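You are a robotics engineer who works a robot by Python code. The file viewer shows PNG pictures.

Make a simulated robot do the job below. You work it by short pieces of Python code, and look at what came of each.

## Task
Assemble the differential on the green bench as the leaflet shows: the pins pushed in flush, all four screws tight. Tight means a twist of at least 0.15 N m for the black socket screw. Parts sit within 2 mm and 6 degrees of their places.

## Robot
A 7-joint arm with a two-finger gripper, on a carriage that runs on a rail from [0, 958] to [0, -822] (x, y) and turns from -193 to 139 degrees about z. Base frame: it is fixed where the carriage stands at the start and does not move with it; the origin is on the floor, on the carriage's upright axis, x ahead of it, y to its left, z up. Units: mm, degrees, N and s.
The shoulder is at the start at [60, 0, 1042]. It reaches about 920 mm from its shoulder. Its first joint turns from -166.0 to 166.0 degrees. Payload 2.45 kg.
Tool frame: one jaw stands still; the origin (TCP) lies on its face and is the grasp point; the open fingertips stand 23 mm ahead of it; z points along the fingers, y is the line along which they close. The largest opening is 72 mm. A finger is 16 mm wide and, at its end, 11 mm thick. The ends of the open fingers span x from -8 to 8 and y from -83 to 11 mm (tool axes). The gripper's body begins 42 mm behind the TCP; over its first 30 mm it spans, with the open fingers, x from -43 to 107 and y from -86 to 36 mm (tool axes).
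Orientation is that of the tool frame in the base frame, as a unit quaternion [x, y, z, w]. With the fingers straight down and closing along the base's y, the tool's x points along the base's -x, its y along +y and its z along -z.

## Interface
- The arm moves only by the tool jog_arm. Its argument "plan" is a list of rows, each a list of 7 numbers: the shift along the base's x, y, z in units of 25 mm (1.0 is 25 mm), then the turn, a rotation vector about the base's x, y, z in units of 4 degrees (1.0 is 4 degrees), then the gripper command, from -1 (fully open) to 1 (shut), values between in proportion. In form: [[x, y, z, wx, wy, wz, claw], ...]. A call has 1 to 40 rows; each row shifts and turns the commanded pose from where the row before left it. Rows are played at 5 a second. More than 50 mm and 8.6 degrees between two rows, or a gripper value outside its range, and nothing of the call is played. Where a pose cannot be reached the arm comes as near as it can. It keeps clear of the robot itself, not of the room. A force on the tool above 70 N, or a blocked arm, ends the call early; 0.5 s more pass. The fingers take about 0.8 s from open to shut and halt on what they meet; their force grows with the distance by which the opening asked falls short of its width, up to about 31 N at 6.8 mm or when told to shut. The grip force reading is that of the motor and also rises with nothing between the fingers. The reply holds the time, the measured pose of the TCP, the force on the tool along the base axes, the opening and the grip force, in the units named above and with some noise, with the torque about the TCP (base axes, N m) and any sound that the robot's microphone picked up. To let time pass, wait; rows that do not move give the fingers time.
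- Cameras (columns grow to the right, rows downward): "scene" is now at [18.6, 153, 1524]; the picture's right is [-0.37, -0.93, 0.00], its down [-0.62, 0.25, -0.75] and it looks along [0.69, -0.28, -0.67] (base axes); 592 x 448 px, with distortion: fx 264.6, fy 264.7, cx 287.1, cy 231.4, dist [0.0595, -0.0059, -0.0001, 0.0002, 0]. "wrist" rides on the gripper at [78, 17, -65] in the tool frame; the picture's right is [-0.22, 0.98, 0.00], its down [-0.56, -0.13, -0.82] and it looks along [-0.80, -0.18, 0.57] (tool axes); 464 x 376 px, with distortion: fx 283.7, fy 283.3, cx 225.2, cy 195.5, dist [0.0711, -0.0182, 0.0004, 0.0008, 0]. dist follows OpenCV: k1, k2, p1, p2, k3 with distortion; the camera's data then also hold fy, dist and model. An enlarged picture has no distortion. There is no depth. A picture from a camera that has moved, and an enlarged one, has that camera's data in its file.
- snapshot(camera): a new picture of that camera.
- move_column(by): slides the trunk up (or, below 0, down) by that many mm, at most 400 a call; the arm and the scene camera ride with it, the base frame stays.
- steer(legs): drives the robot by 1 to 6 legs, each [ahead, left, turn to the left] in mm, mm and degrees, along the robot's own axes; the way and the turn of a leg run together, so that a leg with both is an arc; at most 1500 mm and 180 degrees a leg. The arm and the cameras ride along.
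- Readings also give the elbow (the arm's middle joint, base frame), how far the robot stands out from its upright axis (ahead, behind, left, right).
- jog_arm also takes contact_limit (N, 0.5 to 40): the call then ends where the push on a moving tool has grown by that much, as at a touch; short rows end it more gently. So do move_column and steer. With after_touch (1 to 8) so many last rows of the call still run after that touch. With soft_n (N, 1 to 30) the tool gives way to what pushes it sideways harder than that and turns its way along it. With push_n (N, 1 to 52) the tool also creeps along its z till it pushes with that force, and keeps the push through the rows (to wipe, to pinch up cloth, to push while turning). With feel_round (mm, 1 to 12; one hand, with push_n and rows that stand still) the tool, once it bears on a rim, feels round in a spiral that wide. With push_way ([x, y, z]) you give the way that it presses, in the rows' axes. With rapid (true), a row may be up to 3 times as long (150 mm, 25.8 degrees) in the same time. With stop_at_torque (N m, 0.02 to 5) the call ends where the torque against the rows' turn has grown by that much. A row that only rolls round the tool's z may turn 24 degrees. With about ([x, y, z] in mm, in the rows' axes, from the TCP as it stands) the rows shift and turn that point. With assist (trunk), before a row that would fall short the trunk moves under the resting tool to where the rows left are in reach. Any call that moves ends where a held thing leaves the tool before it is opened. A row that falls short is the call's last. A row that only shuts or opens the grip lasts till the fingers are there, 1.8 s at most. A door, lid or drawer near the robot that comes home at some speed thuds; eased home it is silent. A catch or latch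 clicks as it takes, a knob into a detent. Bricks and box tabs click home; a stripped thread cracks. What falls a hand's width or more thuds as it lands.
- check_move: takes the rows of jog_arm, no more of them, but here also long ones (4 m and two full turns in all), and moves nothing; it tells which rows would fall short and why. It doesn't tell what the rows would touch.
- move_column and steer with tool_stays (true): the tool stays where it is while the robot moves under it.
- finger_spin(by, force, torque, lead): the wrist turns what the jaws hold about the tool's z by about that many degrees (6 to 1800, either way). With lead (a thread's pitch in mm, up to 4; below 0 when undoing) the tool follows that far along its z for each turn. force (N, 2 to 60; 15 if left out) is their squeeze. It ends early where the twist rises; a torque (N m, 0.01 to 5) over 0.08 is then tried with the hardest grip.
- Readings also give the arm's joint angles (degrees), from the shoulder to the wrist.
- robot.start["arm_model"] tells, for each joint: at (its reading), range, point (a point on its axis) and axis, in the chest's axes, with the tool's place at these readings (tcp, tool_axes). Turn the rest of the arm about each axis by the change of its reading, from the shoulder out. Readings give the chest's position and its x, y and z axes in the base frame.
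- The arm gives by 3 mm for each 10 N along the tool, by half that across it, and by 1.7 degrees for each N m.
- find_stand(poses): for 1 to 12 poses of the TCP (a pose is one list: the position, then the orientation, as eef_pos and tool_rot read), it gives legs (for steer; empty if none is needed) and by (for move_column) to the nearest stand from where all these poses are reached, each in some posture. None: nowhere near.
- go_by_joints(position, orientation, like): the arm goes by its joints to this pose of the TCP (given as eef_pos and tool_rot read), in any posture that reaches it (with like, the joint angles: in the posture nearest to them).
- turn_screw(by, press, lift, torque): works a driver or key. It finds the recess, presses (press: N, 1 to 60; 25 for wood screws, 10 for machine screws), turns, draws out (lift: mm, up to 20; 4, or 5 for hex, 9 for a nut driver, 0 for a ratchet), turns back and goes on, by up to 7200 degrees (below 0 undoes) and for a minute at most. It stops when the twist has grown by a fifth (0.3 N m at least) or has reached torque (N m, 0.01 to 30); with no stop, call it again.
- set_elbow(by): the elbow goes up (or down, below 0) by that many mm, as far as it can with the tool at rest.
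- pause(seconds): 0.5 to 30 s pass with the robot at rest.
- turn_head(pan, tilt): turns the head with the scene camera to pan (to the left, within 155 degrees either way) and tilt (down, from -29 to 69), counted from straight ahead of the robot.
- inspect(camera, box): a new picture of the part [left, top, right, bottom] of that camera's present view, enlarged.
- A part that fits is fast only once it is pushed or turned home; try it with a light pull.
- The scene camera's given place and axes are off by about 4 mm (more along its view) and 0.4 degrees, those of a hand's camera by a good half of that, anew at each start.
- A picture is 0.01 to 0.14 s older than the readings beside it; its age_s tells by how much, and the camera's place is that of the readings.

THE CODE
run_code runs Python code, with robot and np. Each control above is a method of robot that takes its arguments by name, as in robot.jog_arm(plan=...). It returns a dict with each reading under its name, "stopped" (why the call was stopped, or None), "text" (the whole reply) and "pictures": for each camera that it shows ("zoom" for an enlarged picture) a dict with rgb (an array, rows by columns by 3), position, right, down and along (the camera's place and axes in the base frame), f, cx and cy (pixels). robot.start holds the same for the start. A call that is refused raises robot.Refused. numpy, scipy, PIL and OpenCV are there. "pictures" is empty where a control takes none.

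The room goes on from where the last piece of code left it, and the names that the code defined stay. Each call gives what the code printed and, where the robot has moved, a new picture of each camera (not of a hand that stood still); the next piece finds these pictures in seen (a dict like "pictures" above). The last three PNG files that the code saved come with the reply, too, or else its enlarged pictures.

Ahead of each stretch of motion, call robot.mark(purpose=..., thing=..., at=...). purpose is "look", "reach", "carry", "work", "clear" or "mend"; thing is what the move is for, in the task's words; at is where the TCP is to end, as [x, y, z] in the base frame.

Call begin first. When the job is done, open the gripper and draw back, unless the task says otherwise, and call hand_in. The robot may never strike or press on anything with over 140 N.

Request:
begin()

```text
The code runs in /workdir/runs/start0.
time: 0.0
eef_pos: [371.0, -243.1, 1137.4]
tool_rot: [0.0, 1.0, -0.001, 0.0]
ft_force: [-0.3, 0.2, 0.6]
torque: [-0.01, -0.03, -0.01]
opening: 71.6
grasp_force: 0.0
joint angles: [19.0, 8.0, -21.1, 110.7, -16.9, 72.8, -61.6]
elbow: [144.6, -42.0, 1436.7]
trunk travel left (down, up): [-525.0, 65.0]
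robot x, y, heading: [-0.9, 0.3, -0.0]
stands out: [435.0, 228.0, 1168.0, 1032.0]
chest position: [1.3, -0.8, 1041.4]
chest axes: [[1.0, 0.0, 0.0], [0.0, 1.0, 0.0], [0.0, 0.0, 1.0]]
head pan, tilt: [-21.9, 41.7]
at 0 s; pictures: scene, wrist
```

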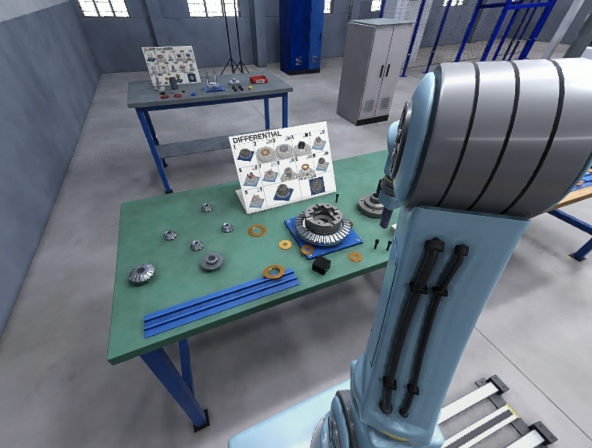

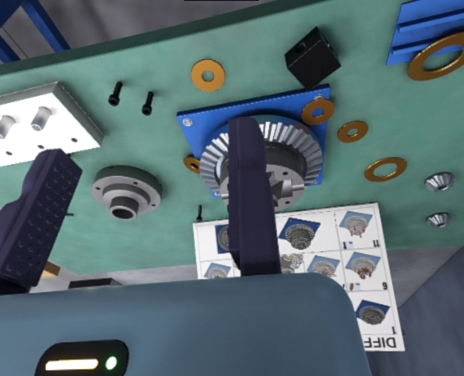

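```python
import numpy as np, cv2, json
from PIL import Image
print(robot.start.keys())
for k,v in robot.start.items():
    if k not in('pictures',): print(k, v if k!='text' else '')
for c,p in robot.start['pictures'].items():
    print(c,{k:v for k,v in p.items() if k!='rgb'})
r=robot.inspect(camera='scene',box=[222,115,345,215])
print(r.keys()); print(r['text'])
p=r['pictures']['zoom']; print(p['rgb'].shape,{k:v for k,v in p.items() if k!='rgb'})
```

```text
dict_keys(['stopped', 'text', 'time', 'eef_pos', 'tool_rot', 'ft_force', 'torque', 'opening', 'grasp_force', 'joint angles', 'elbow', 'trunk travel left (down, up)', 'robot x, y, heading', 'stands out', 'chest position', 'chest axes', 'head pan, tilt', 'pictures', 'arm_model'])
stopped None
text 
time 0.0
eef_pos [371.0, -243.1, 1137.4]
tool_rot [0.0, 1.0, -0.001, 0.0]
ft_force [-0.3, 0.2, 0.6]
torque [-0.01, -0.03, -0.01]
opening 71.6
grasp_force 0.0
joint angles [19.0, 8.0, -21.1, 110.7, -16.9, 72.8, -61.6]
elbow [144.6, -42.0, 1436.7]
trunk travel left (down, up) [-525.0, 65.0]
robot x, y, heading [-0.9, 0.3, -0.0]
stands out [435.0, 228.0, 1168.0, 1032.0]
chest position [1.3, -0.8, 1041.4]
chest axes [[1.0, 0.0, 0.0], [0.0, 1.0, 0.0], [0.0, 0.0, 1.0]]
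head pan, tilt [-21.9, 41.7]
arm_model {'at': [18.96, 8.05, -21.11, 110.72, -16.92, 72.75, -61.64], 'range': [[-164.0, 164.0], [-84.0, 118.0], [-147.0, 147.0], [2.0, 147.0], [-164.0, 164.0], [-164.0, 164.0], [-172.0, 172.0]], 'point': [[60.0, 0.0, -168.4], [60.0, 0.0, 0.0], [76.1, -5.5, 120.6], [142.7, -43.0, 396.9], [226.2, -113.8, 381.6], [371.9, -242.3, 277.5], [371.9, -242.3, 207.5]], 'axis': [[0.0, 0.0, -1.0], [0.3249, 0.9458, 0.0], [0.1324, -0.0455, 0.9902], [0.6403, 0.7664, -0.0504], [0.6608, -0.5832, -0.4724], [0.7624, 0.4111, -0.4998], [0.0004, 0.0002, -1.0]], 'slides': [False, False, False, False, False, False, False], 'tcp': [371.9, -242.3, 95.9], 'tool_axes': [[-1.0, 0.0005, -0.0004], [0.0005, 1.0, 0.0002], [0.0004, 0.0002, -1.0]]}
scene {'position': array([  18.6,  153. , 1524. ]), 'right': array([-0.3734, -0.9277,  0.    ]), 'down': array([-0.617 ,  0.2484, -0.7467]), 'along': array([ 0.6927, -0.2788, -0.6651]), 'f': 264.6, 'cx': 287.1, 'cy': 231.4, 'fy': 264.7, 'dist': array([ 0.0595, -0.0059, -0.0001,  0.0002,  0.    ]), 'model': 'radial', 'age_s': 0.041}
wrist {'position': array([ 294.2, -224.1, 1201.7]), 'right': array([2.176e-01, 9.760e-01, 5.000e-04]), 'down': array([ 0.559 , -0.1251,  0.8197]), 'along': array([ 0.8001, -0.1781, -0.5729]), 'f': 283.7, 'cx': 225.2, 'cy': 195.5, 'fy': 283.3, 'dist': array([ 0.0711, -0.0182,  0.0004,  0.0008,  0.    ]), 'model': 'radial', 'age_s': 0.05}
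dict_keys(['stopped', 'text', '4.56 times; it has an f, cx and cy of its own', 'pictures'])
4.56 times; it has an f, cx and cy of its own
(450, 592, 3) {'position': array([  18.6,  153. , 1524. ]), 'right': array([-0.3734, -0.9277,  0.    ]), 'down': array([-0.617 ,  0.2484, -0.7467]), 'along': array([ 0.6927, -0.2788, -0.6651]), 'f': 1207.2, 'cx': 312.1, 'cy': 524.9, 'age_s': 0.041}
at 0 s; pictures: 002_zoom.png
```

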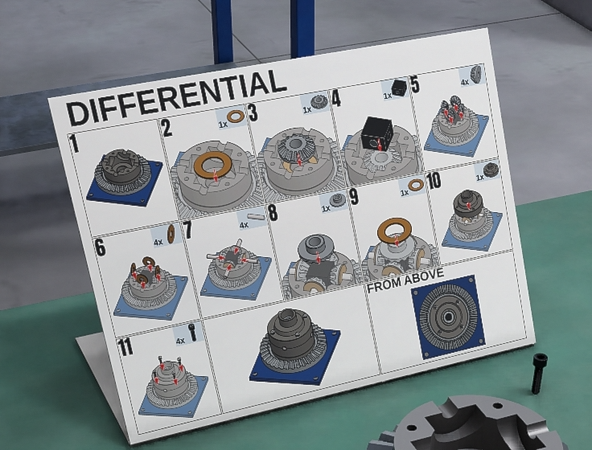

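```python
def zoom(cam,box,name=None,up=1):
    r=robot.inspect(camera=cam,box=list(box))
    p=r['pictures']['zoom']
    if name:
        im=p['rgb']
        if up!=1: im=cv2.resize(im,None,fx=up,fy=up,interpolation=cv2.INTER_CUBIC)
        Image.fromarray(im).save(name)
    return p
p=zoom('scene',[230,130,290,175],'a.png',2)
p=zoom('scene',[275,125,335,170],'b.png',2)
p=zoom('scene',[236,160,296,213],'c.png',2)
```

```text
at 0 s; pictures: a.png, b.png, c.png
```

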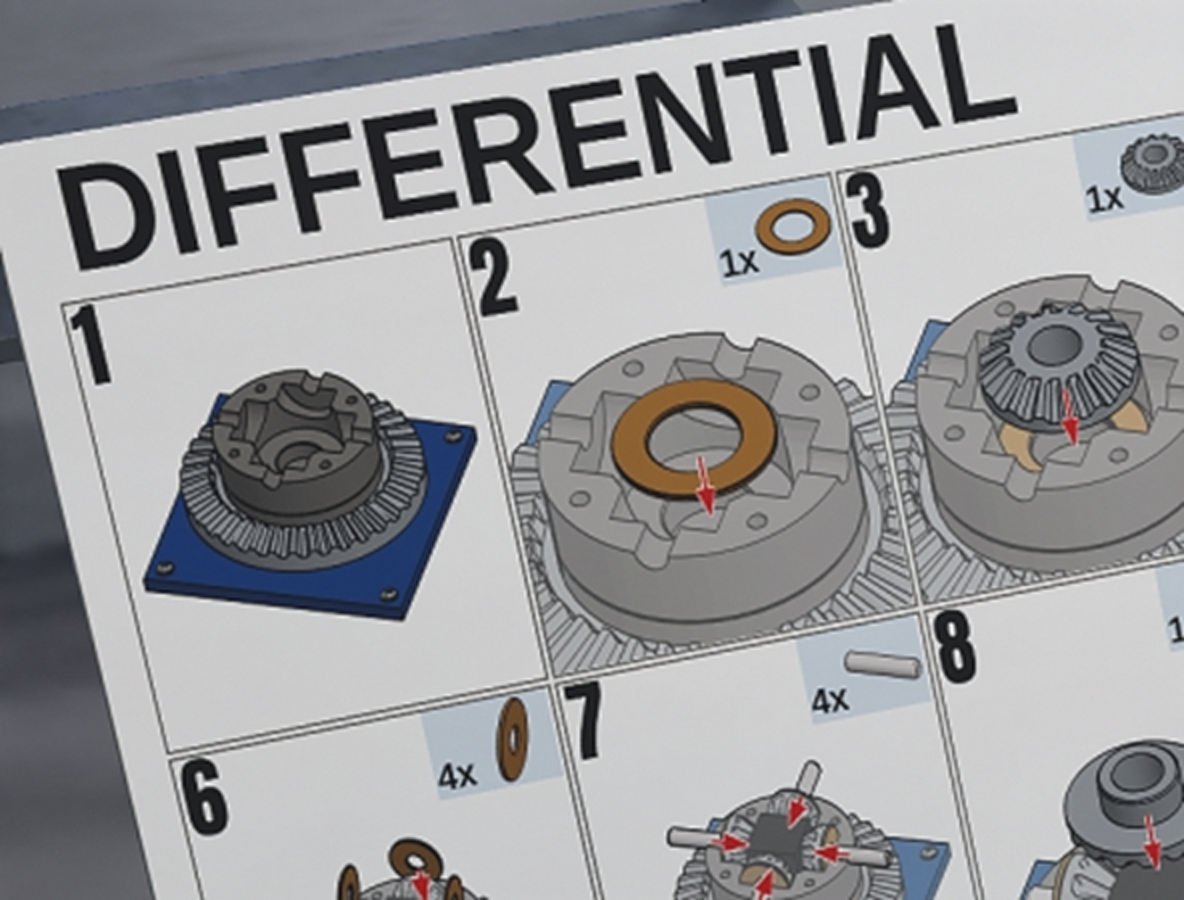

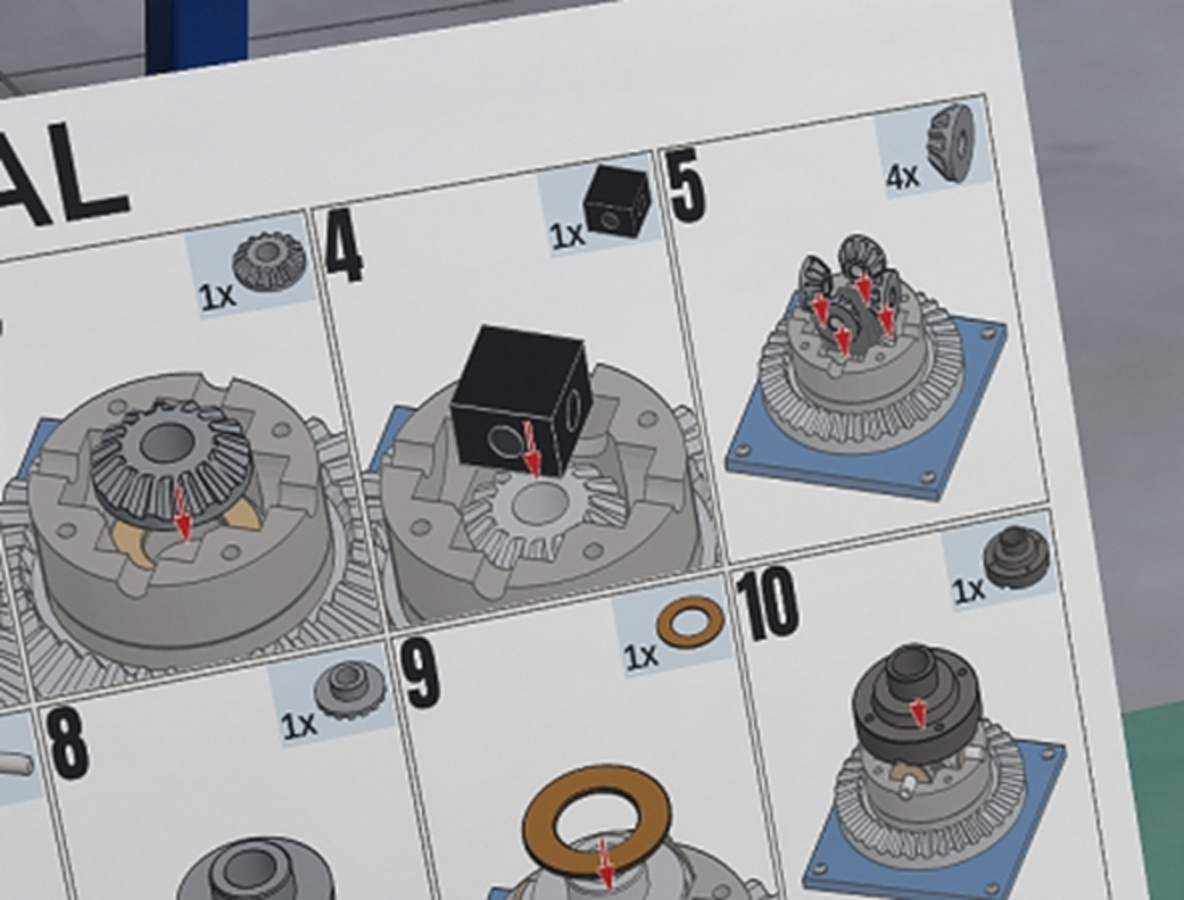

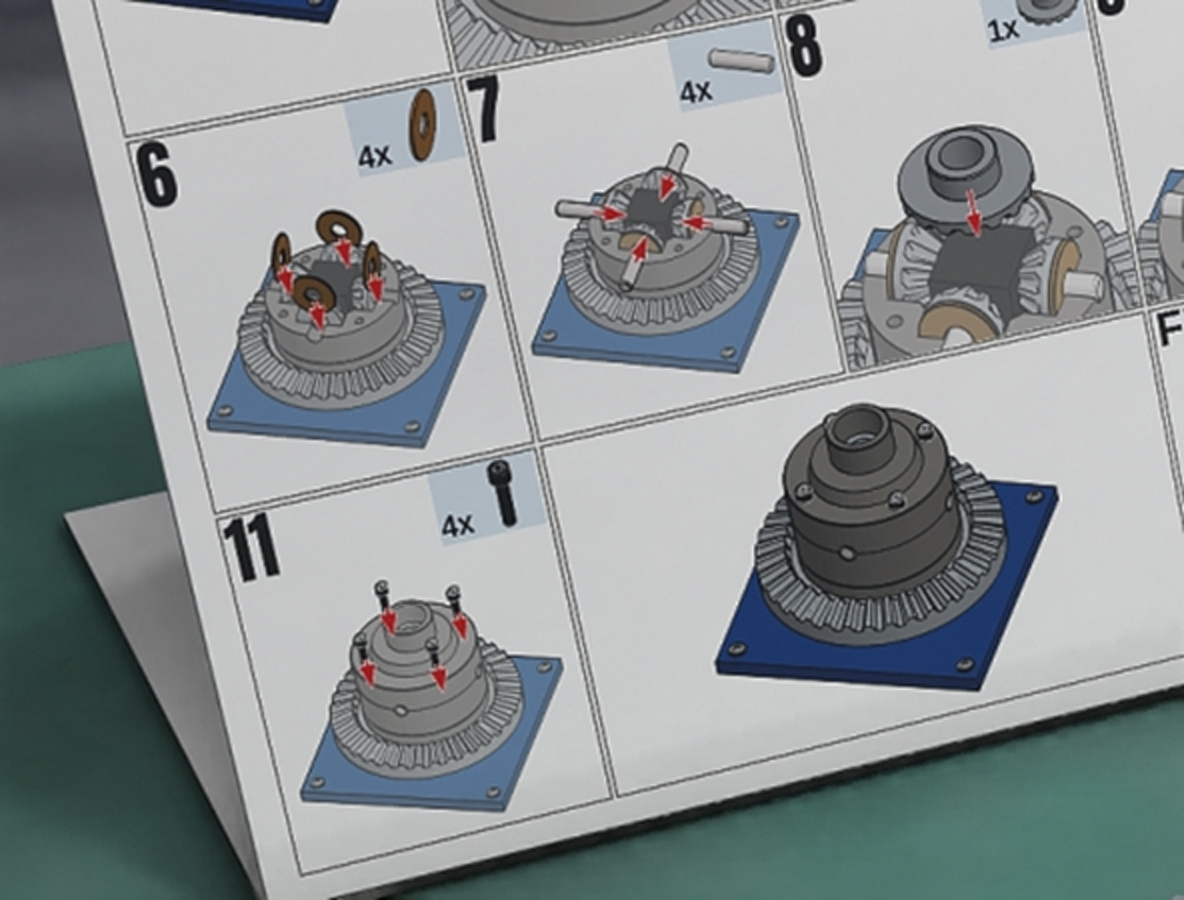

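```python
p=zoom('scene',[275,155,340,205],'a.png',2)
p=zoom('scene',[120,190,270,300],'b.png',2)
p=zoom('scene',[265,185,405,290],'c.png',2)
```

```text
at 0 s; pictures: a.png, b.png, c.png
```

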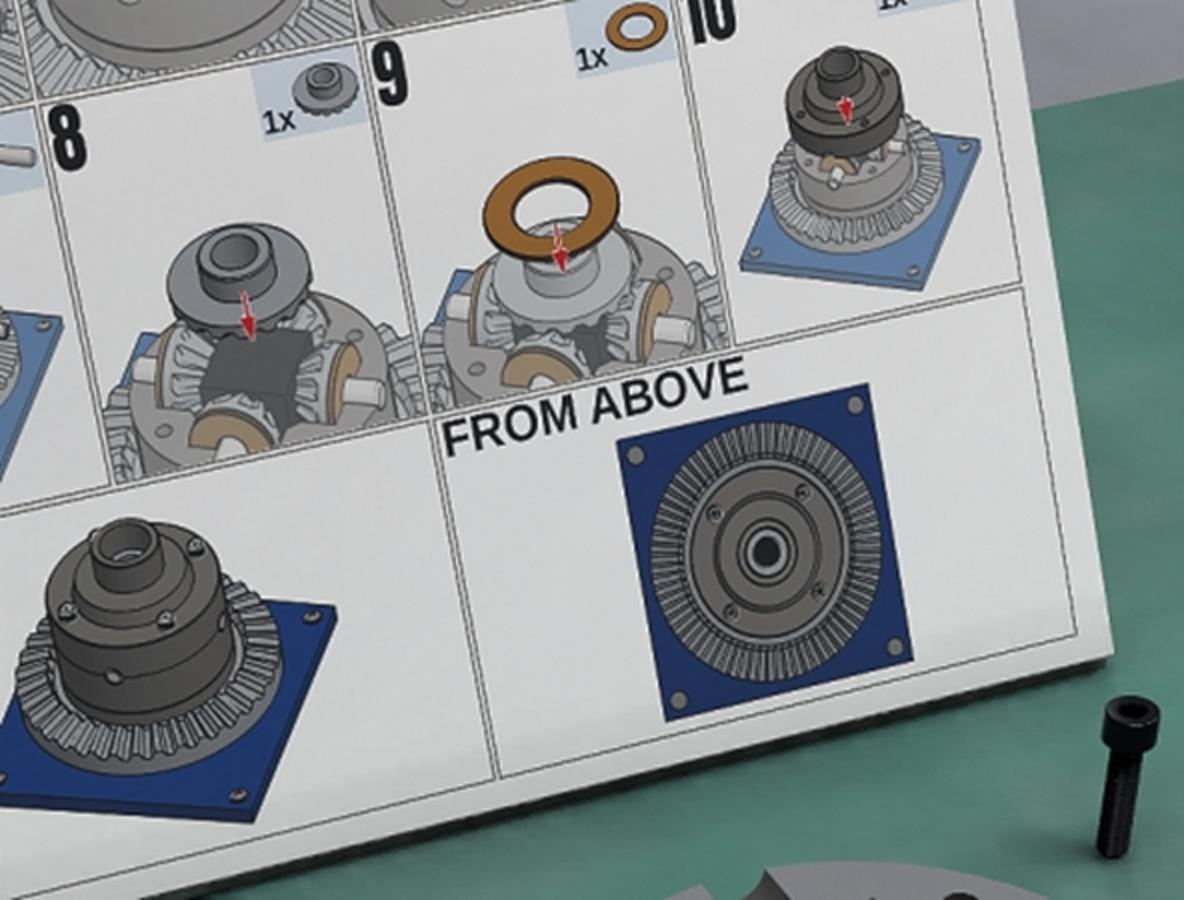

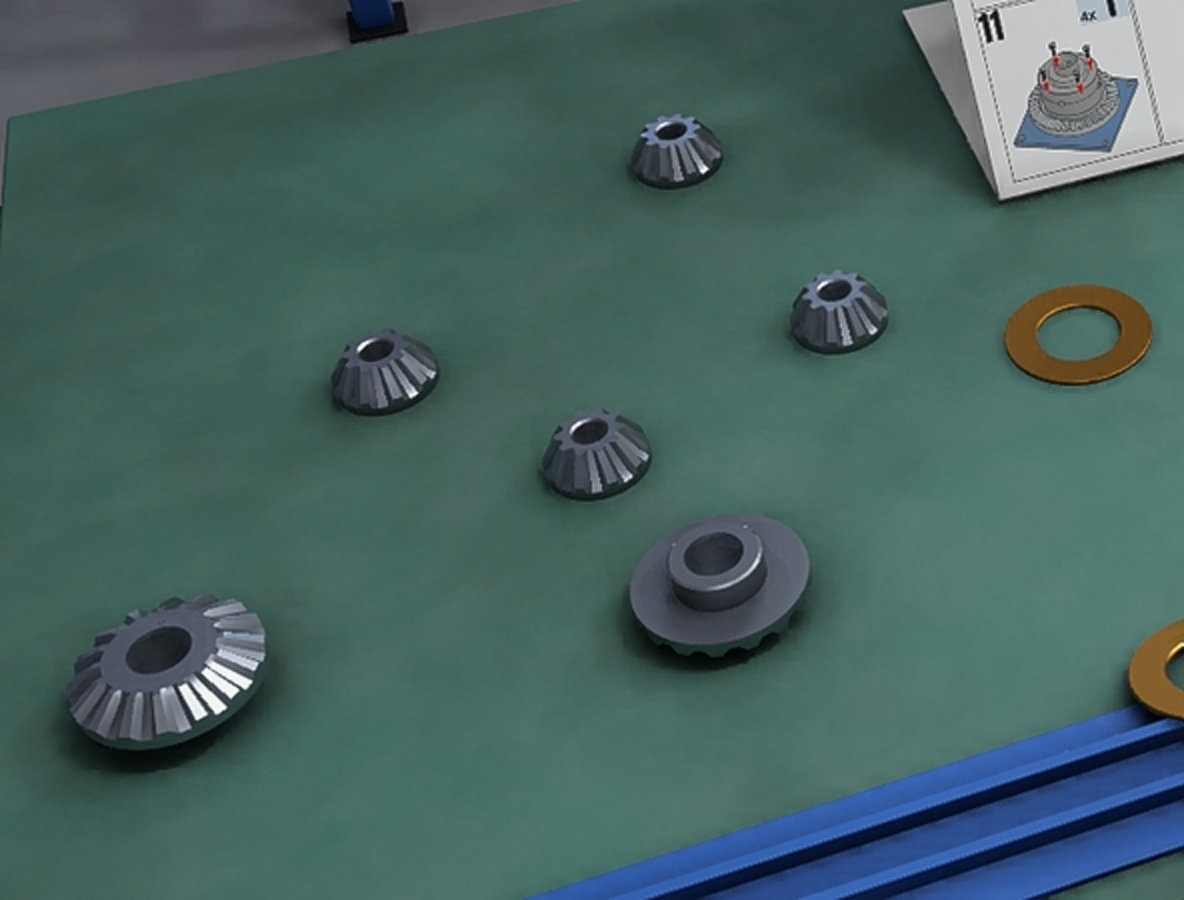

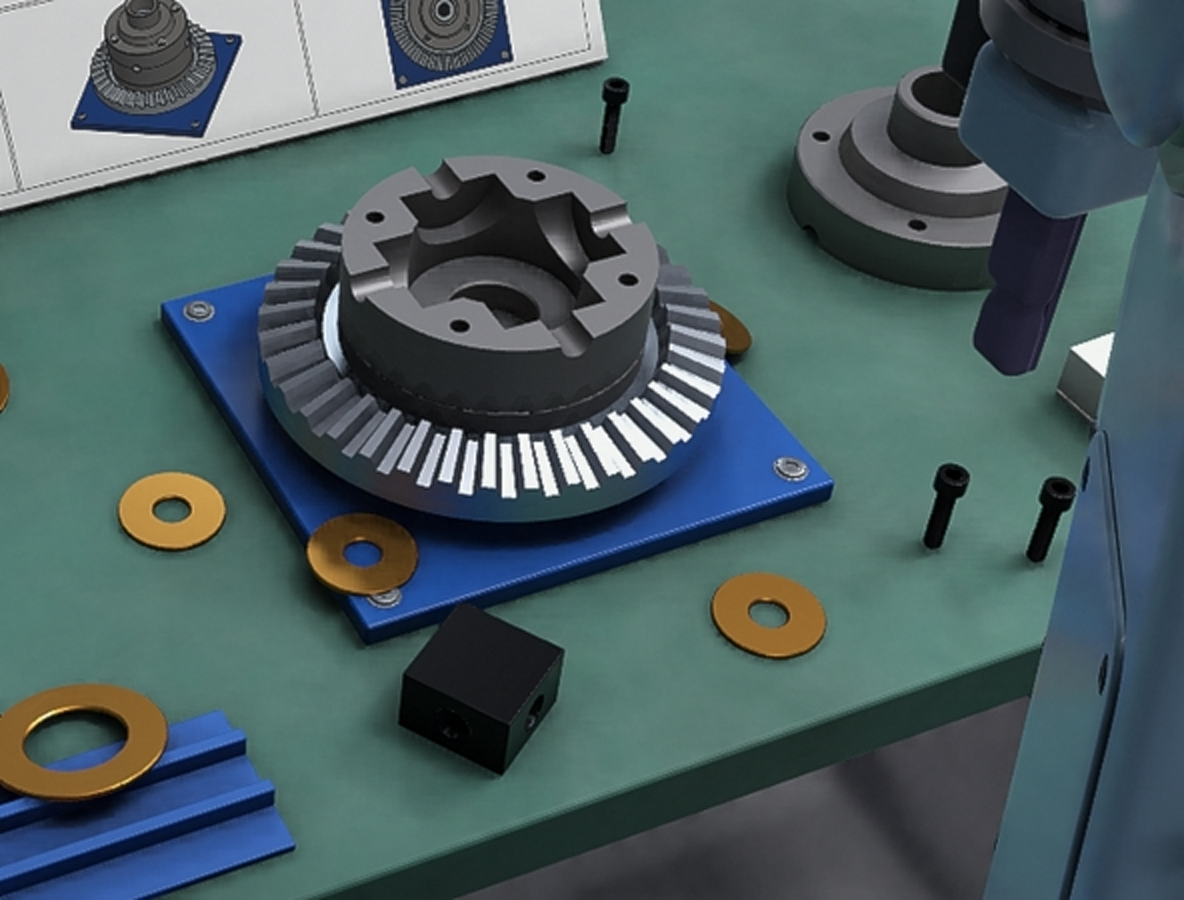

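```python
p=zoom('wrist',[0,50,190,230],'a.png',2)
p=zoom('wrist',[160,10,380,220],'b.png',2)
p=zoom('wrist',[310,0,464,240],'c.png',2)
```

```text
at 0 s; pictures: a.png, b.png, c.png
```

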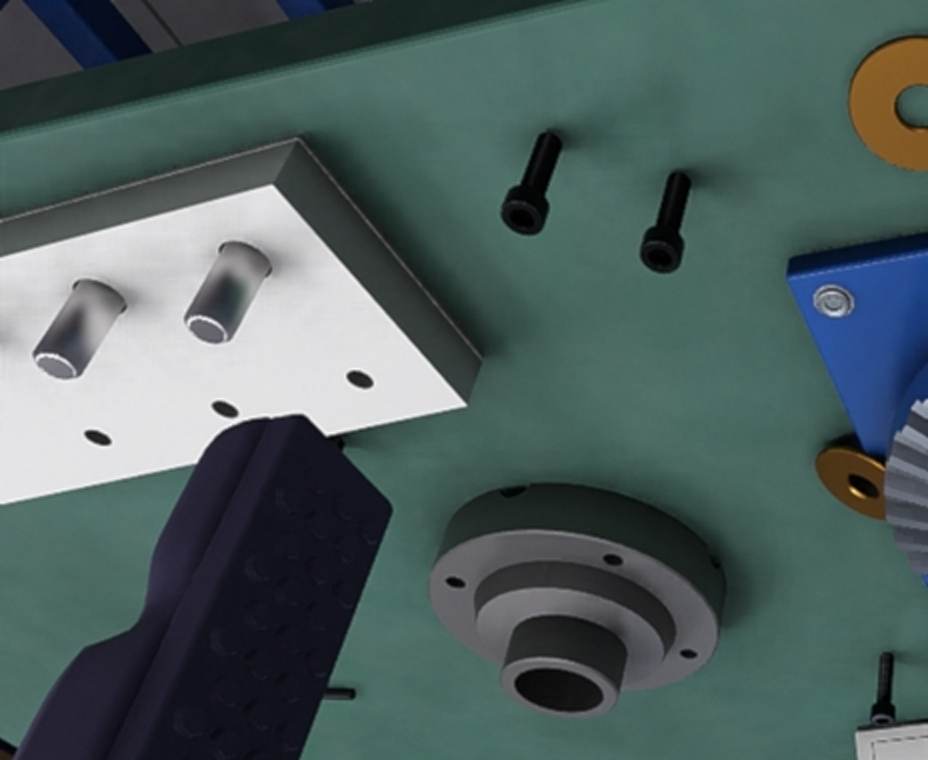

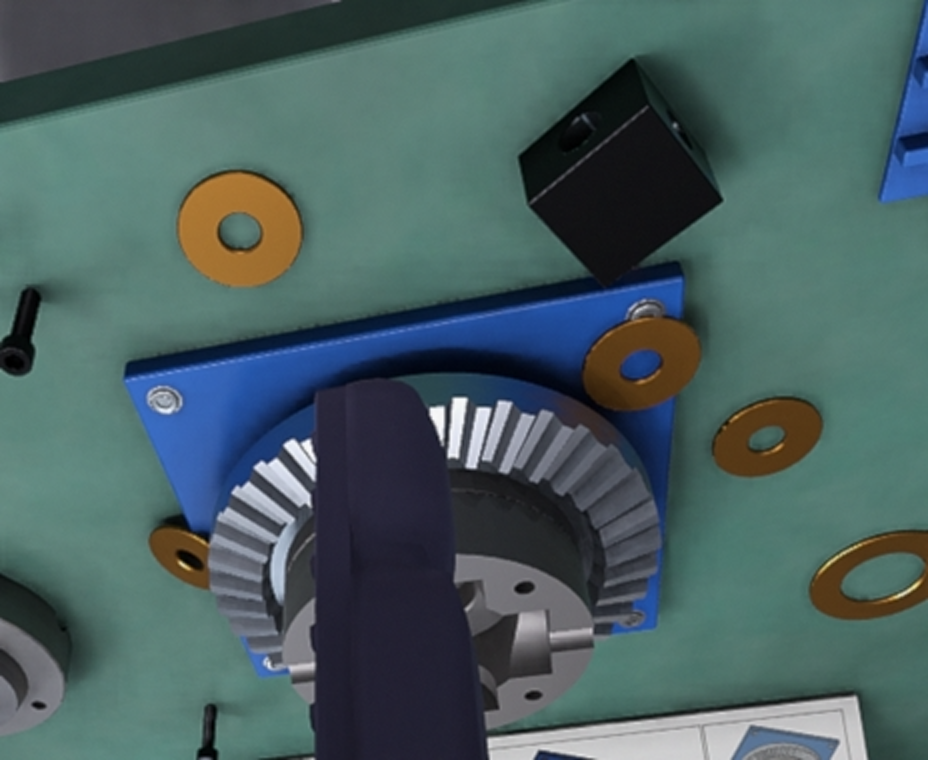

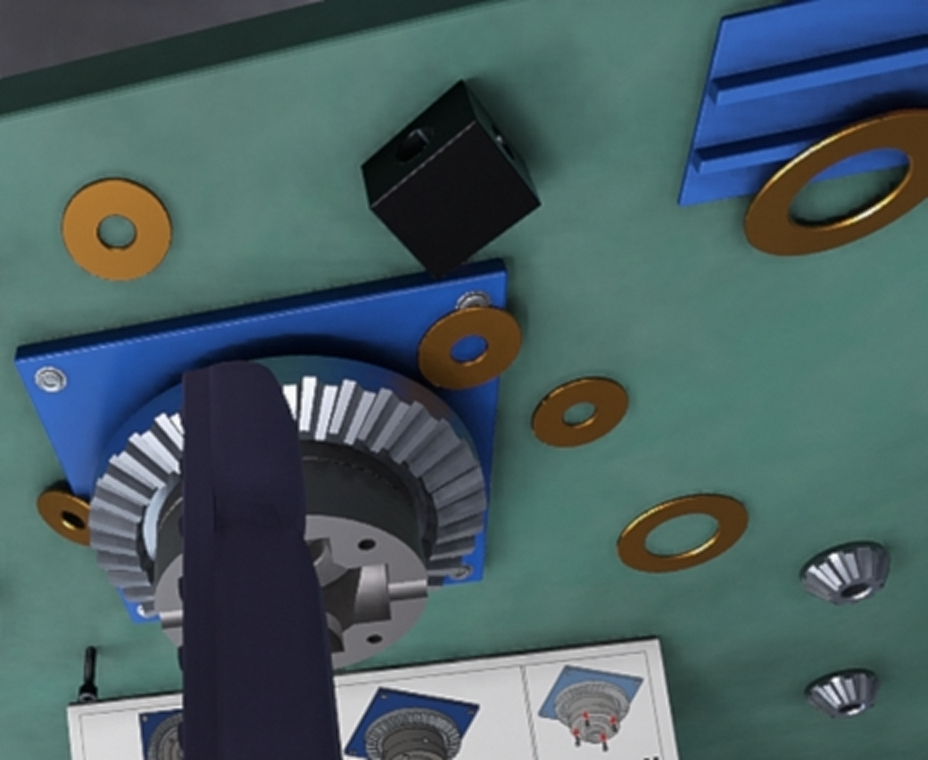

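```python
from scipy.spatial.transform import Rotation as Rot
from scipy.optimize import least_squares
np.set_printoptions(precision=2,suppress=True,linewidth=160)
def camR(p):
    R=np.array([p['right'],p['down'],p['along']],float)
    U,_,Vt=np.linalg.svd(R); return U@Vt
def ray(p,uv):
    uv=np.atleast_2d(np.array(uv,float))
    K=np.array([[p['f'],0,p['cx']],[0,p.get('fy',p['f']),p['cy']],[0,0,1]])
    d=p.get('dist',np.zeros(5))
    n=cv2.undistortPoints(uv.reshape(-1,1,2),K,np.array(d,float)).reshape(-1,2)
    v=np.c_[n,np.ones(len(n))]@camR(p)
    v/=np.linalg.norm(v,axis=1)[:,None]
    return v if len(v)>1 else v[0]
def proj(p,X):
    X=np.array(X,float); one=X.ndim==1; X=np.atleast_2d(X)
    c=(X-p['position'])@camR(p).T
    x=c[:,0]/c[:,2];y=c[:,1]/c[:,2]
    d=p.get('dist',np.zeros(5)); r2=x*x+y*y
    k=1+d[0]*r2+d[1]*r2*r2
    xd=x*k+2*d[2]*x*y+d[3]*(r2+2*x*x); yd=y*k+d[2]*(r2+2*y*y)+2*d[3]*x*y
    o=np.c_[xd*p['f']+p['cx'],yd*p.get('fy',p['f'])+p['cy']]
    return o[0] if one else o
def onz(p,uv,z):
    v=np.atleast_2d(ray(p,uv)); o=np.array(p['position'])
    X=o+v*((z-o[2])/v[:,2])[:,None]
    return X if len(X)>1 else X[0]
def tri(*obs):
    A=np.zeros((3,3));b=np.zeros(3);L=[]
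    for p,uv in obs:
        v=ray(p,uv);M=np.eye(3)-np.outer(v,v);A+=M;b+=M@p['position'];L.append((M,p['position']))
    X=np.linalg.solve(A,b)
    return X,[round(float(np.linalg.norm(M@(X-o))),2) for M,o in L]
def h(uv): return (np.array(uv,float)+0.5)/2-0.5   # from 2x picture
S1=zoom('scene',[265,185,405,290]); W1=zoom('wrist',[160,10,380,220]); W2=zoom('wrist',[0,50,190,230]); W3=zoom('wrist',[310,0,464,240]); S2=zoom('scene',[120,190,270,300])
pairs={'washerA':((769,613),(240,231)),'washerB':((171,509),(766,439)),'washerPlate':((362,552),(641,365)),'platescrewR':((790,467),(164,400)),'platescrewFL':((198,310),(632,619)),
'platecornerR':((833,483),(125,378)),'platecornerN':((367,629),(683,278)),'hole1':((459,326),(524,587)),'hole2':((374,217),(533,695)),
'blockc1':((509,726),(646,106)),'blockc2':((565,651),(529,203)),'blockc3':((402,675),(722,200)),'blockc4':((462,604),(608,287)),'blockb':((501,774),(634,58))}
for k,(a,b) in pairs.items(): print(k,tri((S1,h(a)),(W1,h(b))))
pairs={'s1top':((953,473),(661,256)),'s1bot':((932,545),(680,178)),'s2top':((1059,486),(523,215)),'s2bot':((1036,557),(550,137)),'s3top':((617,84),(882,716)),'s3bot':((607,150),(886,656)),'covh':((918,225),(612,559)),'covh2':((821,136),(688,654))}
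for k,(a,b) in pairs.items(): print(k,tri((S1,h(a)),(W2,h(b))))
print(tri((S2,h((1078,333))),(W3,h((683,533)))))
print(tri((S2,h((834,290))),(W3,h((853,590)))))
```

```text
washerA (array([ 503.92, -293.38,  857.88]), [1.78, 1.78])
washerB (array([653.94, -94.72, 852.74]), [1.17, 1.17])
washerPlate (array([ 589.28, -152.86,  865.6 ]), [1.39, 1.39])
platescrewR (array([ 567.5 , -343.34,  863.86]), [2.29, 2.29])
platescrewFL (array([ 761.78, -150.56,  862.24]), [1.08, 1.08])
platecornerR (array([ 552.65, -354.74,  864.12]), [1.94, 1.94])
platecornerN (array([ 554.15, -138.56,  861.89]), [0.72, 0.72])
hole1 (array([ 626.98, -209.31,  938.46]), [1.27, 1.27])
hole2 (array([ 706.75, -209.2 ,  937.68]), [1.12, 1.12])
blockc1 (array([ 475.91, -158.31,  880.59]), [0.71, 0.71])
blockc2 (array([ 499.05, -194.39,  882.39]), [0.95, 0.95])
blockc3 (array([ 513.04, -132.73,  880.21]), [0.88, 0.88])
blockc4 (array([ 535.81, -169.14,  882.75]), [0.36, 0.36])
blockb (array([ 474.64, -157.2 ,  854.49]), [0.97, 0.97])
s1top (array([ 511.74, -376.86,  897.94]), [2.27, 2.27])
s1bot (array([ 511.68, -377.04,  857.77]), [1.69, 1.69])
s2top (array([ 483.54, -404.73,  906.24]), [2.39, 2.39])
s2bot (array([ 484.16, -406.03,  865.96]), [1.85, 1.85])
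s3top (array([ 826.32, -404.4 ,  880.72]), [2.81, 2.81])
s3bot (array([ 823.43, -402.72,  843.75]), [1.63, 1.63])
covh (array([ 685.91, -490.13,  866.64]), [2.4, 2.4])
covh2 (array([ 767.7 , -490.19,  865.61]), [1.89, 1.89])
(array([764.66, -22.86, 853.  ]), [1.26, 1.26])
(array([819.74,  79.17, 869.94]), [0.27, 0.27])
at 0 s; pictures: 014_zoom.png, 015_zoom.png, 016_zoom.png
```

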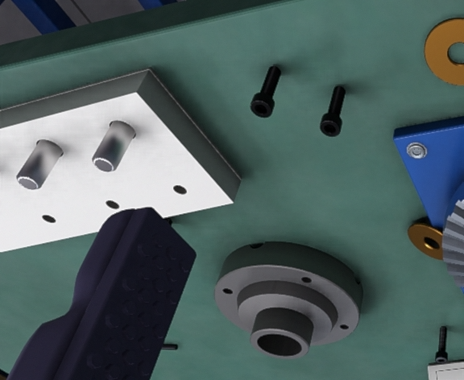

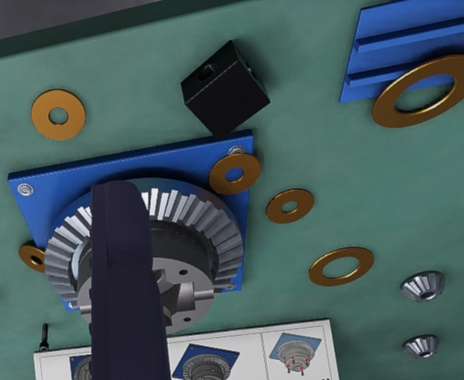

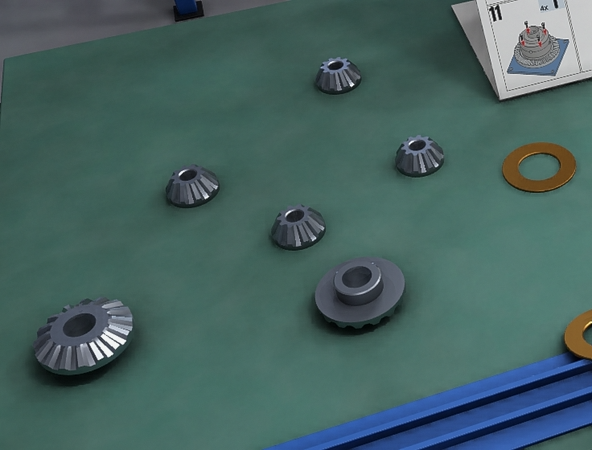

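```python
def ortho(p,x0,x1,y0,y1,z,s=2.0):
    # top-down: up = +x, left = +y
    H=int((x1-x0)*s);W=int((y1-y0)*s)
    xs=x1-(np.arange(H)+.5)/s; ys=y1-(np.arange(W)+.5)/s
    X,Y=np.meshgrid(xs,ys,indexing='ij')
    uv=proj(p,np.c_[X.ravel(),Y.ravel(),np.full(X.size,z)]).reshape(H,W,2).astype(np.float32)
    return cv2.remap(p['rgb'],uv[...,0],uv[...,1],cv2.INTER_CUBIC)
def grid(im,x0,x1,y0,y1,s,step=50,col=(255,255,0)):
    im=im.copy();ov=im.copy()
    for x in np.arange(np.ceil(x0/step)*step,x1,step):
        v=int(round((x1-x)*s-.5)); cv2.line(ov,(0,v),(im.shape[1],v),col,1); cv2.putText(im,'%g'%x,(2,v-2),0,.4,col,1);cv2.putText(ov,'%g'%x,(2,v-2),0,.4,col,1)
    for y in np.arange(np.ceil(y0/step)*step,y1,step):
        u=int(round((y1-y)*s-.5)); cv2.line(ov,(u,0),(u,im.shape[0]),col,1); cv2.putText(im,'%g'%y,(u+2,12),0,.4,col,1);cv2.putText(ov,'%g'%y,(u+2,12),0,.4,col,1)
    return cv2.addWeighted(im,.7,ov,.3,0)
def save(im,name): Image.fromarray(im).save(name)
def mosaic(cam,boxes,ext,z,s):
    out=None
    for b in boxes:
        p=zoom(cam,b); o=ortho(p,*ext,z,s)
        if out is None: out=o
        else:
            q=dict(p);q['rgb']=np.full_like(p['rgb'],255); m=ortho(q,*ext,z,s)[...,0]>=254
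            out[m]=o[m]
    return out
boxes=[[x,y,x+100,y+76] for x in (100,190,280,340) for y in (150,220,290)]
ext=(380,1050,-600,480)
m=mosaic('scene',boxes,ext,852,1.4)
save(grid(m,*ext,1.4),'a.png')
p=zoom('scene',[130,255,320,350],'b.png',2)
```

```text
at 0 s; pictures: a.png, b.png
```

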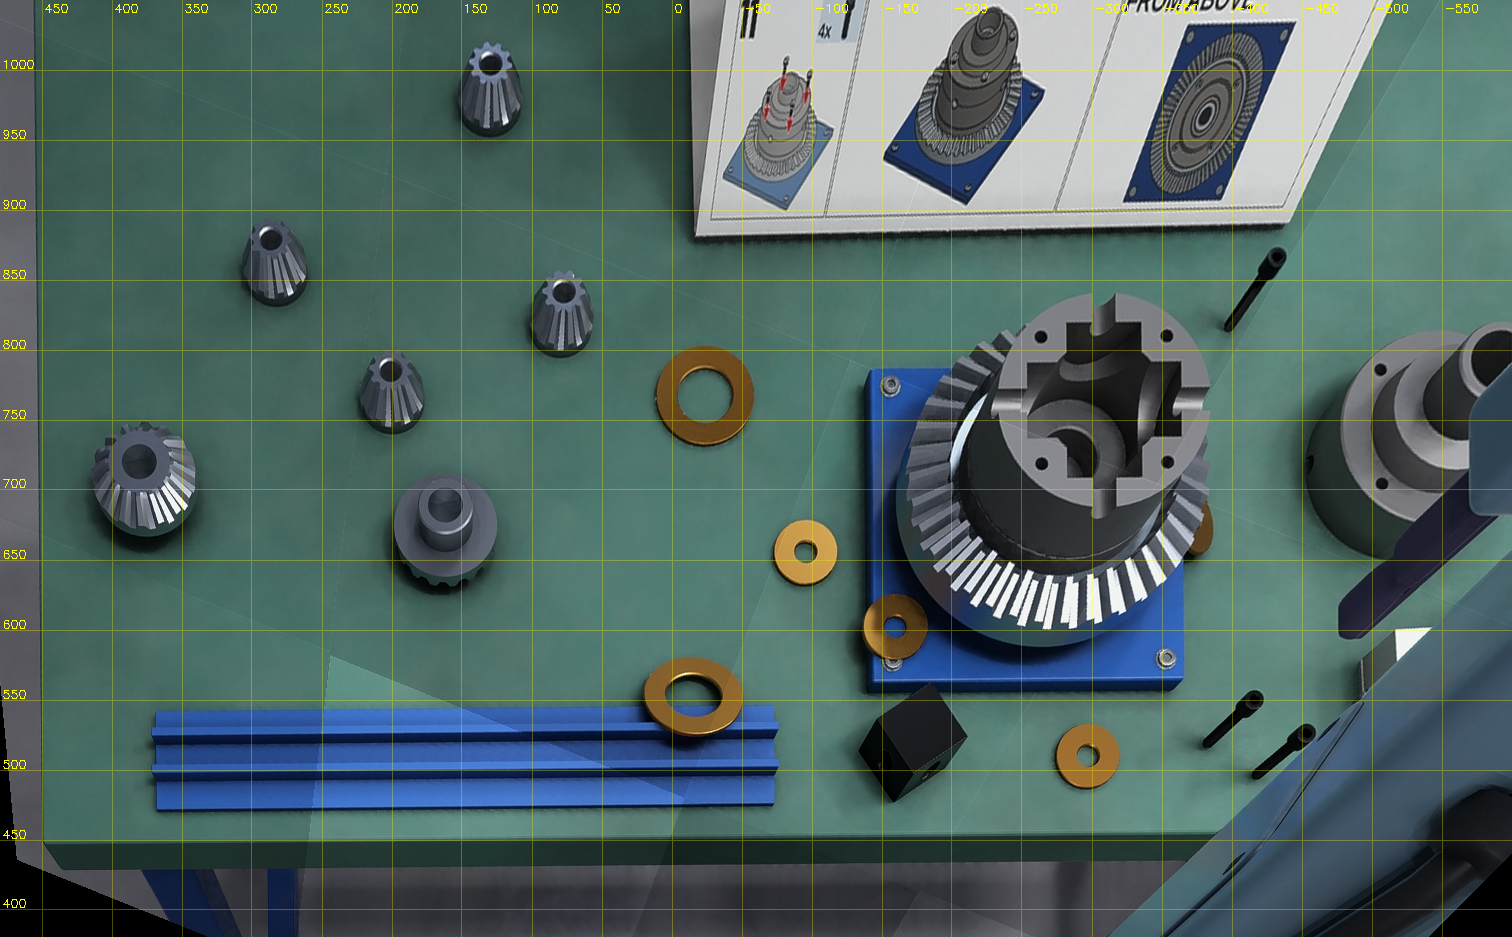

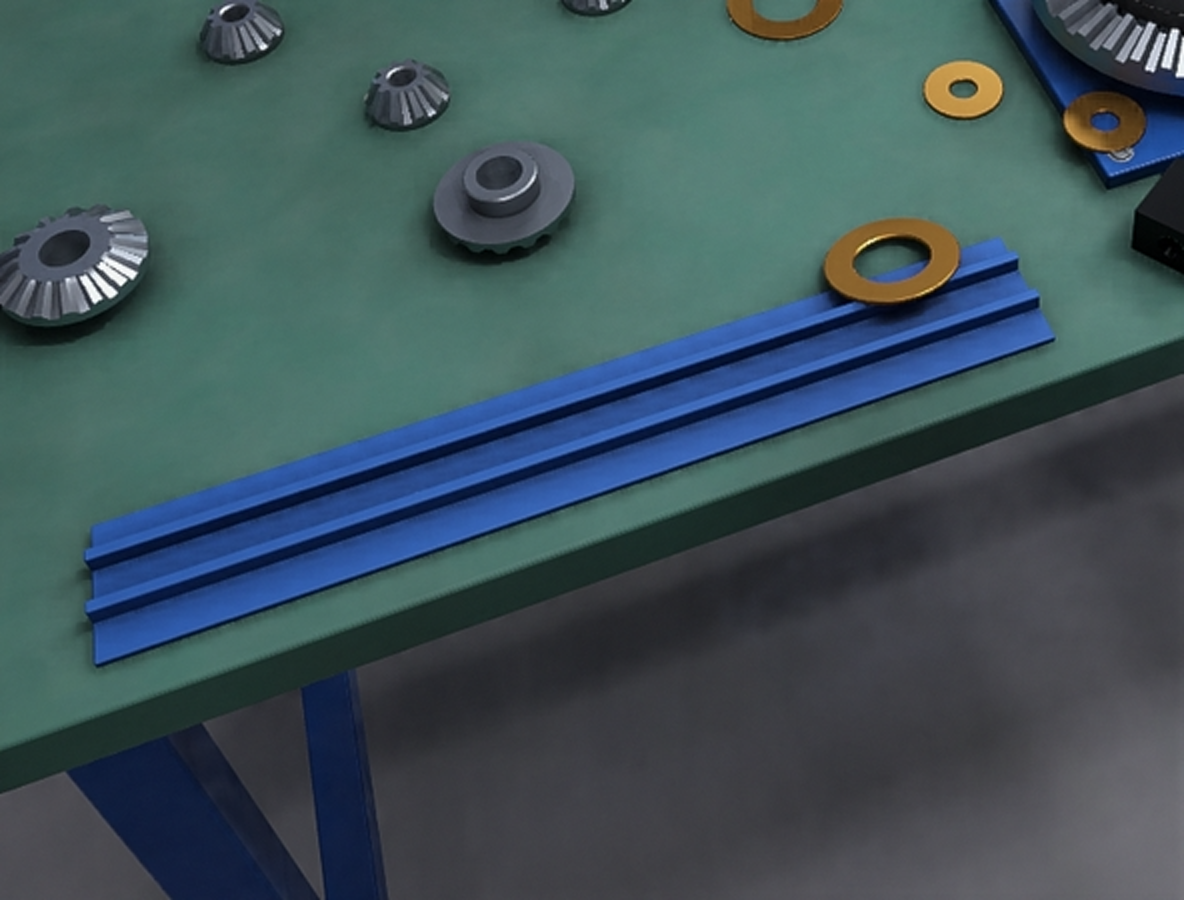

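```python
p=zoom('scene',[355,165,425,235],'a.png',2)
p=zoom('scene',[295,195,355,245],'b.png',2)
p=zoom('wrist',[0,100,300,330],'c.png',2)
```

```text
at 0 s; pictures: a.png, b.png, c.png
```

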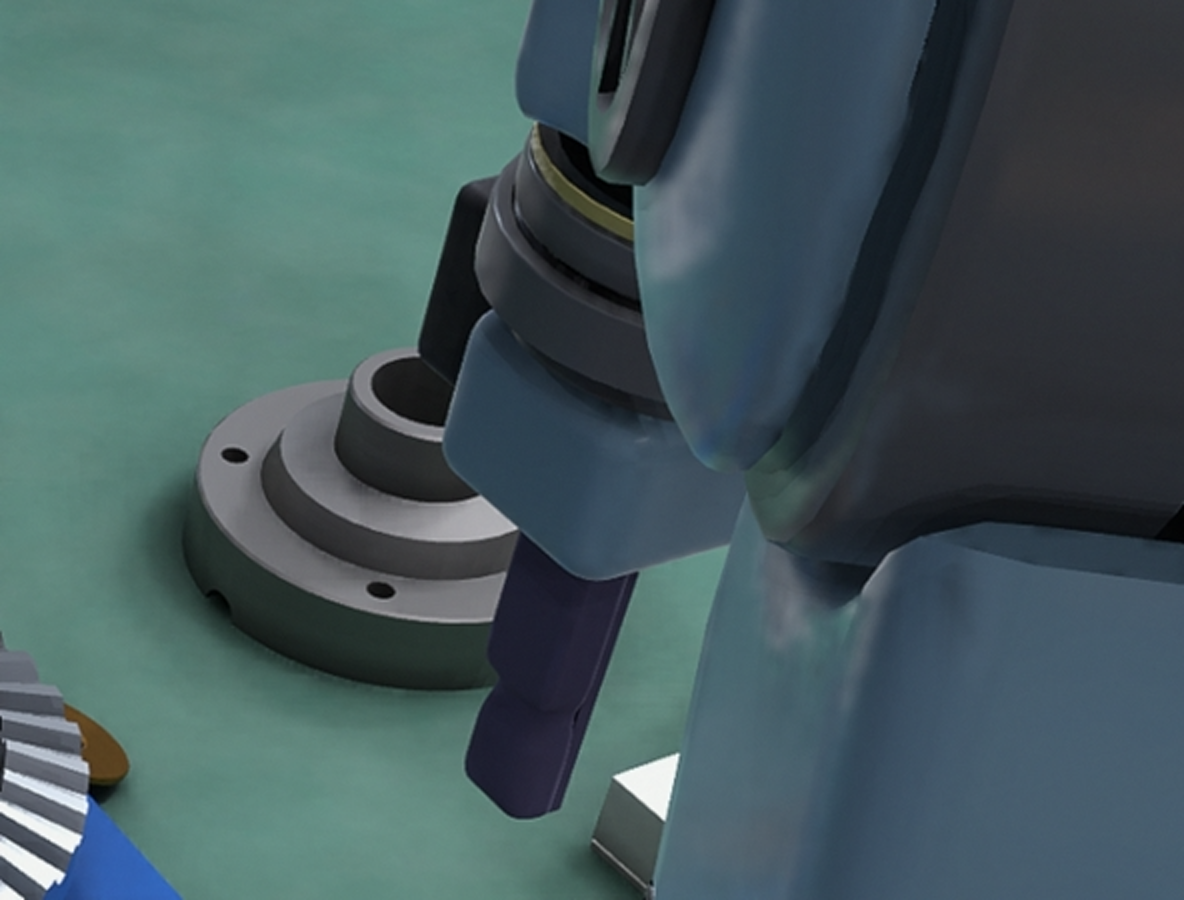

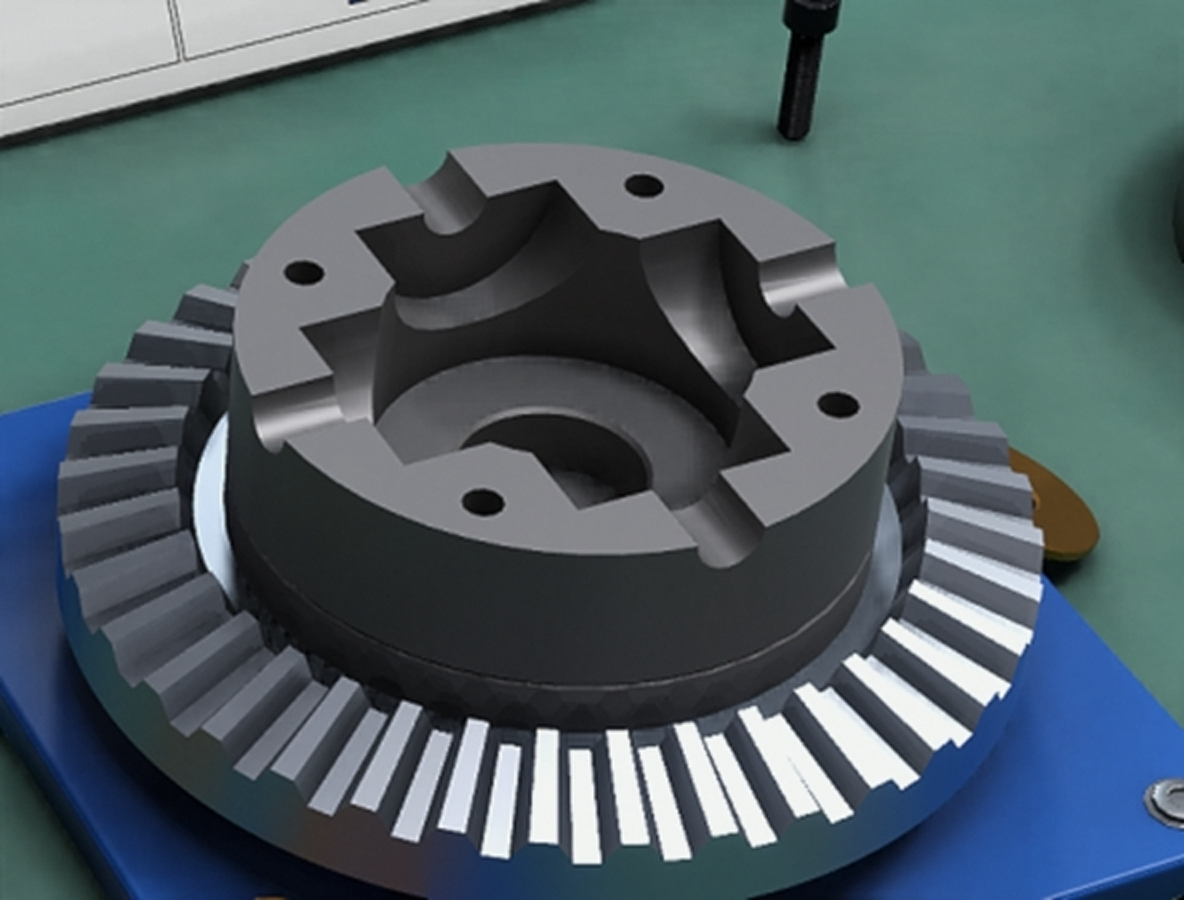

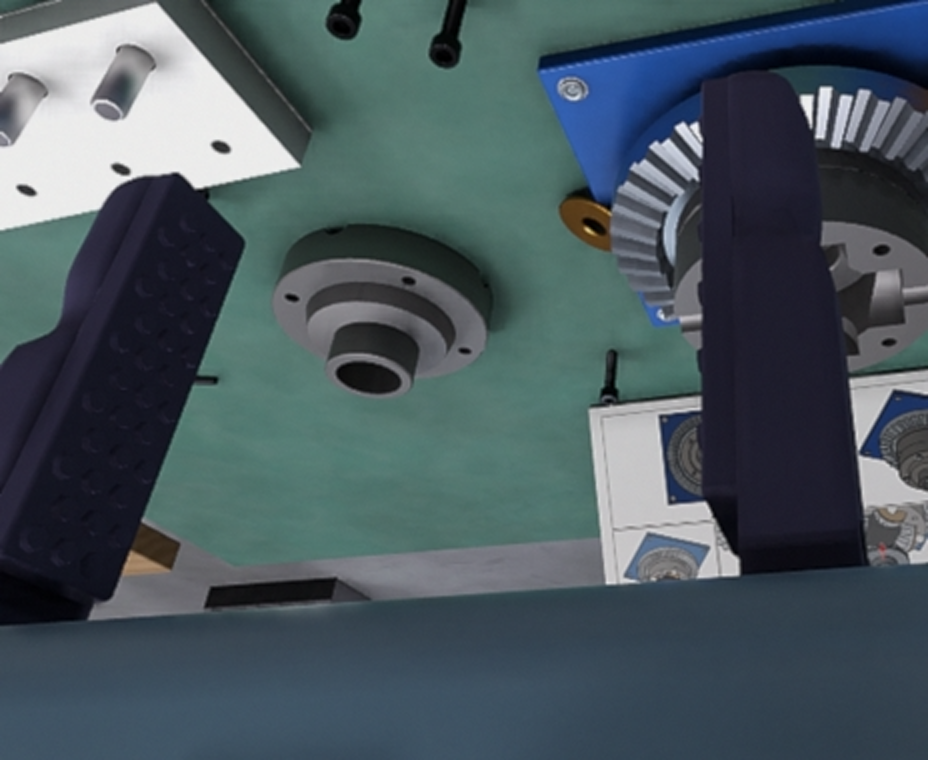

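```python
SH=zoom('scene',[295,195,355,245])
ext=(590,745,-325,-170)
save(grid(ortho(SH,*ext,938,6),*ext,6,10),'a.png')
st=robot.start
def pose(r): return np.array(r['eef_pos'],float),Rot.from_quat(r['tool_rot']).as_matrix()
P0,R0=pose(st)
WF=zoom('wrist',[0,100,300,330])
def draw(p,lines,up=2,col=(255,0,0),im=None):
    if im is None: im=cv2.resize(p['rgb'],None,fx=up,fy=up,interpolation=cv2.INTER_CUBIC)
    for L in lines:
        uv=(np.atleast_2d(proj(p,L))+.5)*up-.5
        if len(uv)==1: cv2.drawMarker(im,tuple(int(round(a)) for a in uv[0]),col,cv2.MARKER_CROSS,12,1)
        else: cv2.polylines(im,[np.round(uv*16).astype(np.int32)],False,col,1,cv2.LINE_AA,4)
    return im
def boxl(x0,x1,y0,y1,z0,z1):
    a=[[x0,y0],[x1,y0],[x1,y1],[x0,y1],[x0,y0]]
    return [np.array([q+[z] for q in a],float) for z in (z0,z1)]+[np.array([q+[z0],q+[z1]],float) for q in a[:4]]
fl=boxl(-8,8,0,11,0,23)+boxl(-8,8,-83,-72,0,23)
save(draw(WF,[P0+l@R0.T for l in fl]),'b.png')
SF=zoom('scene',[355,165,425,235])
save(draw(SF,[P0+l@R0.T for l in fl]),'c.png')
```

```text
at 0 s; pictures: a.png, b.png, c.png
```

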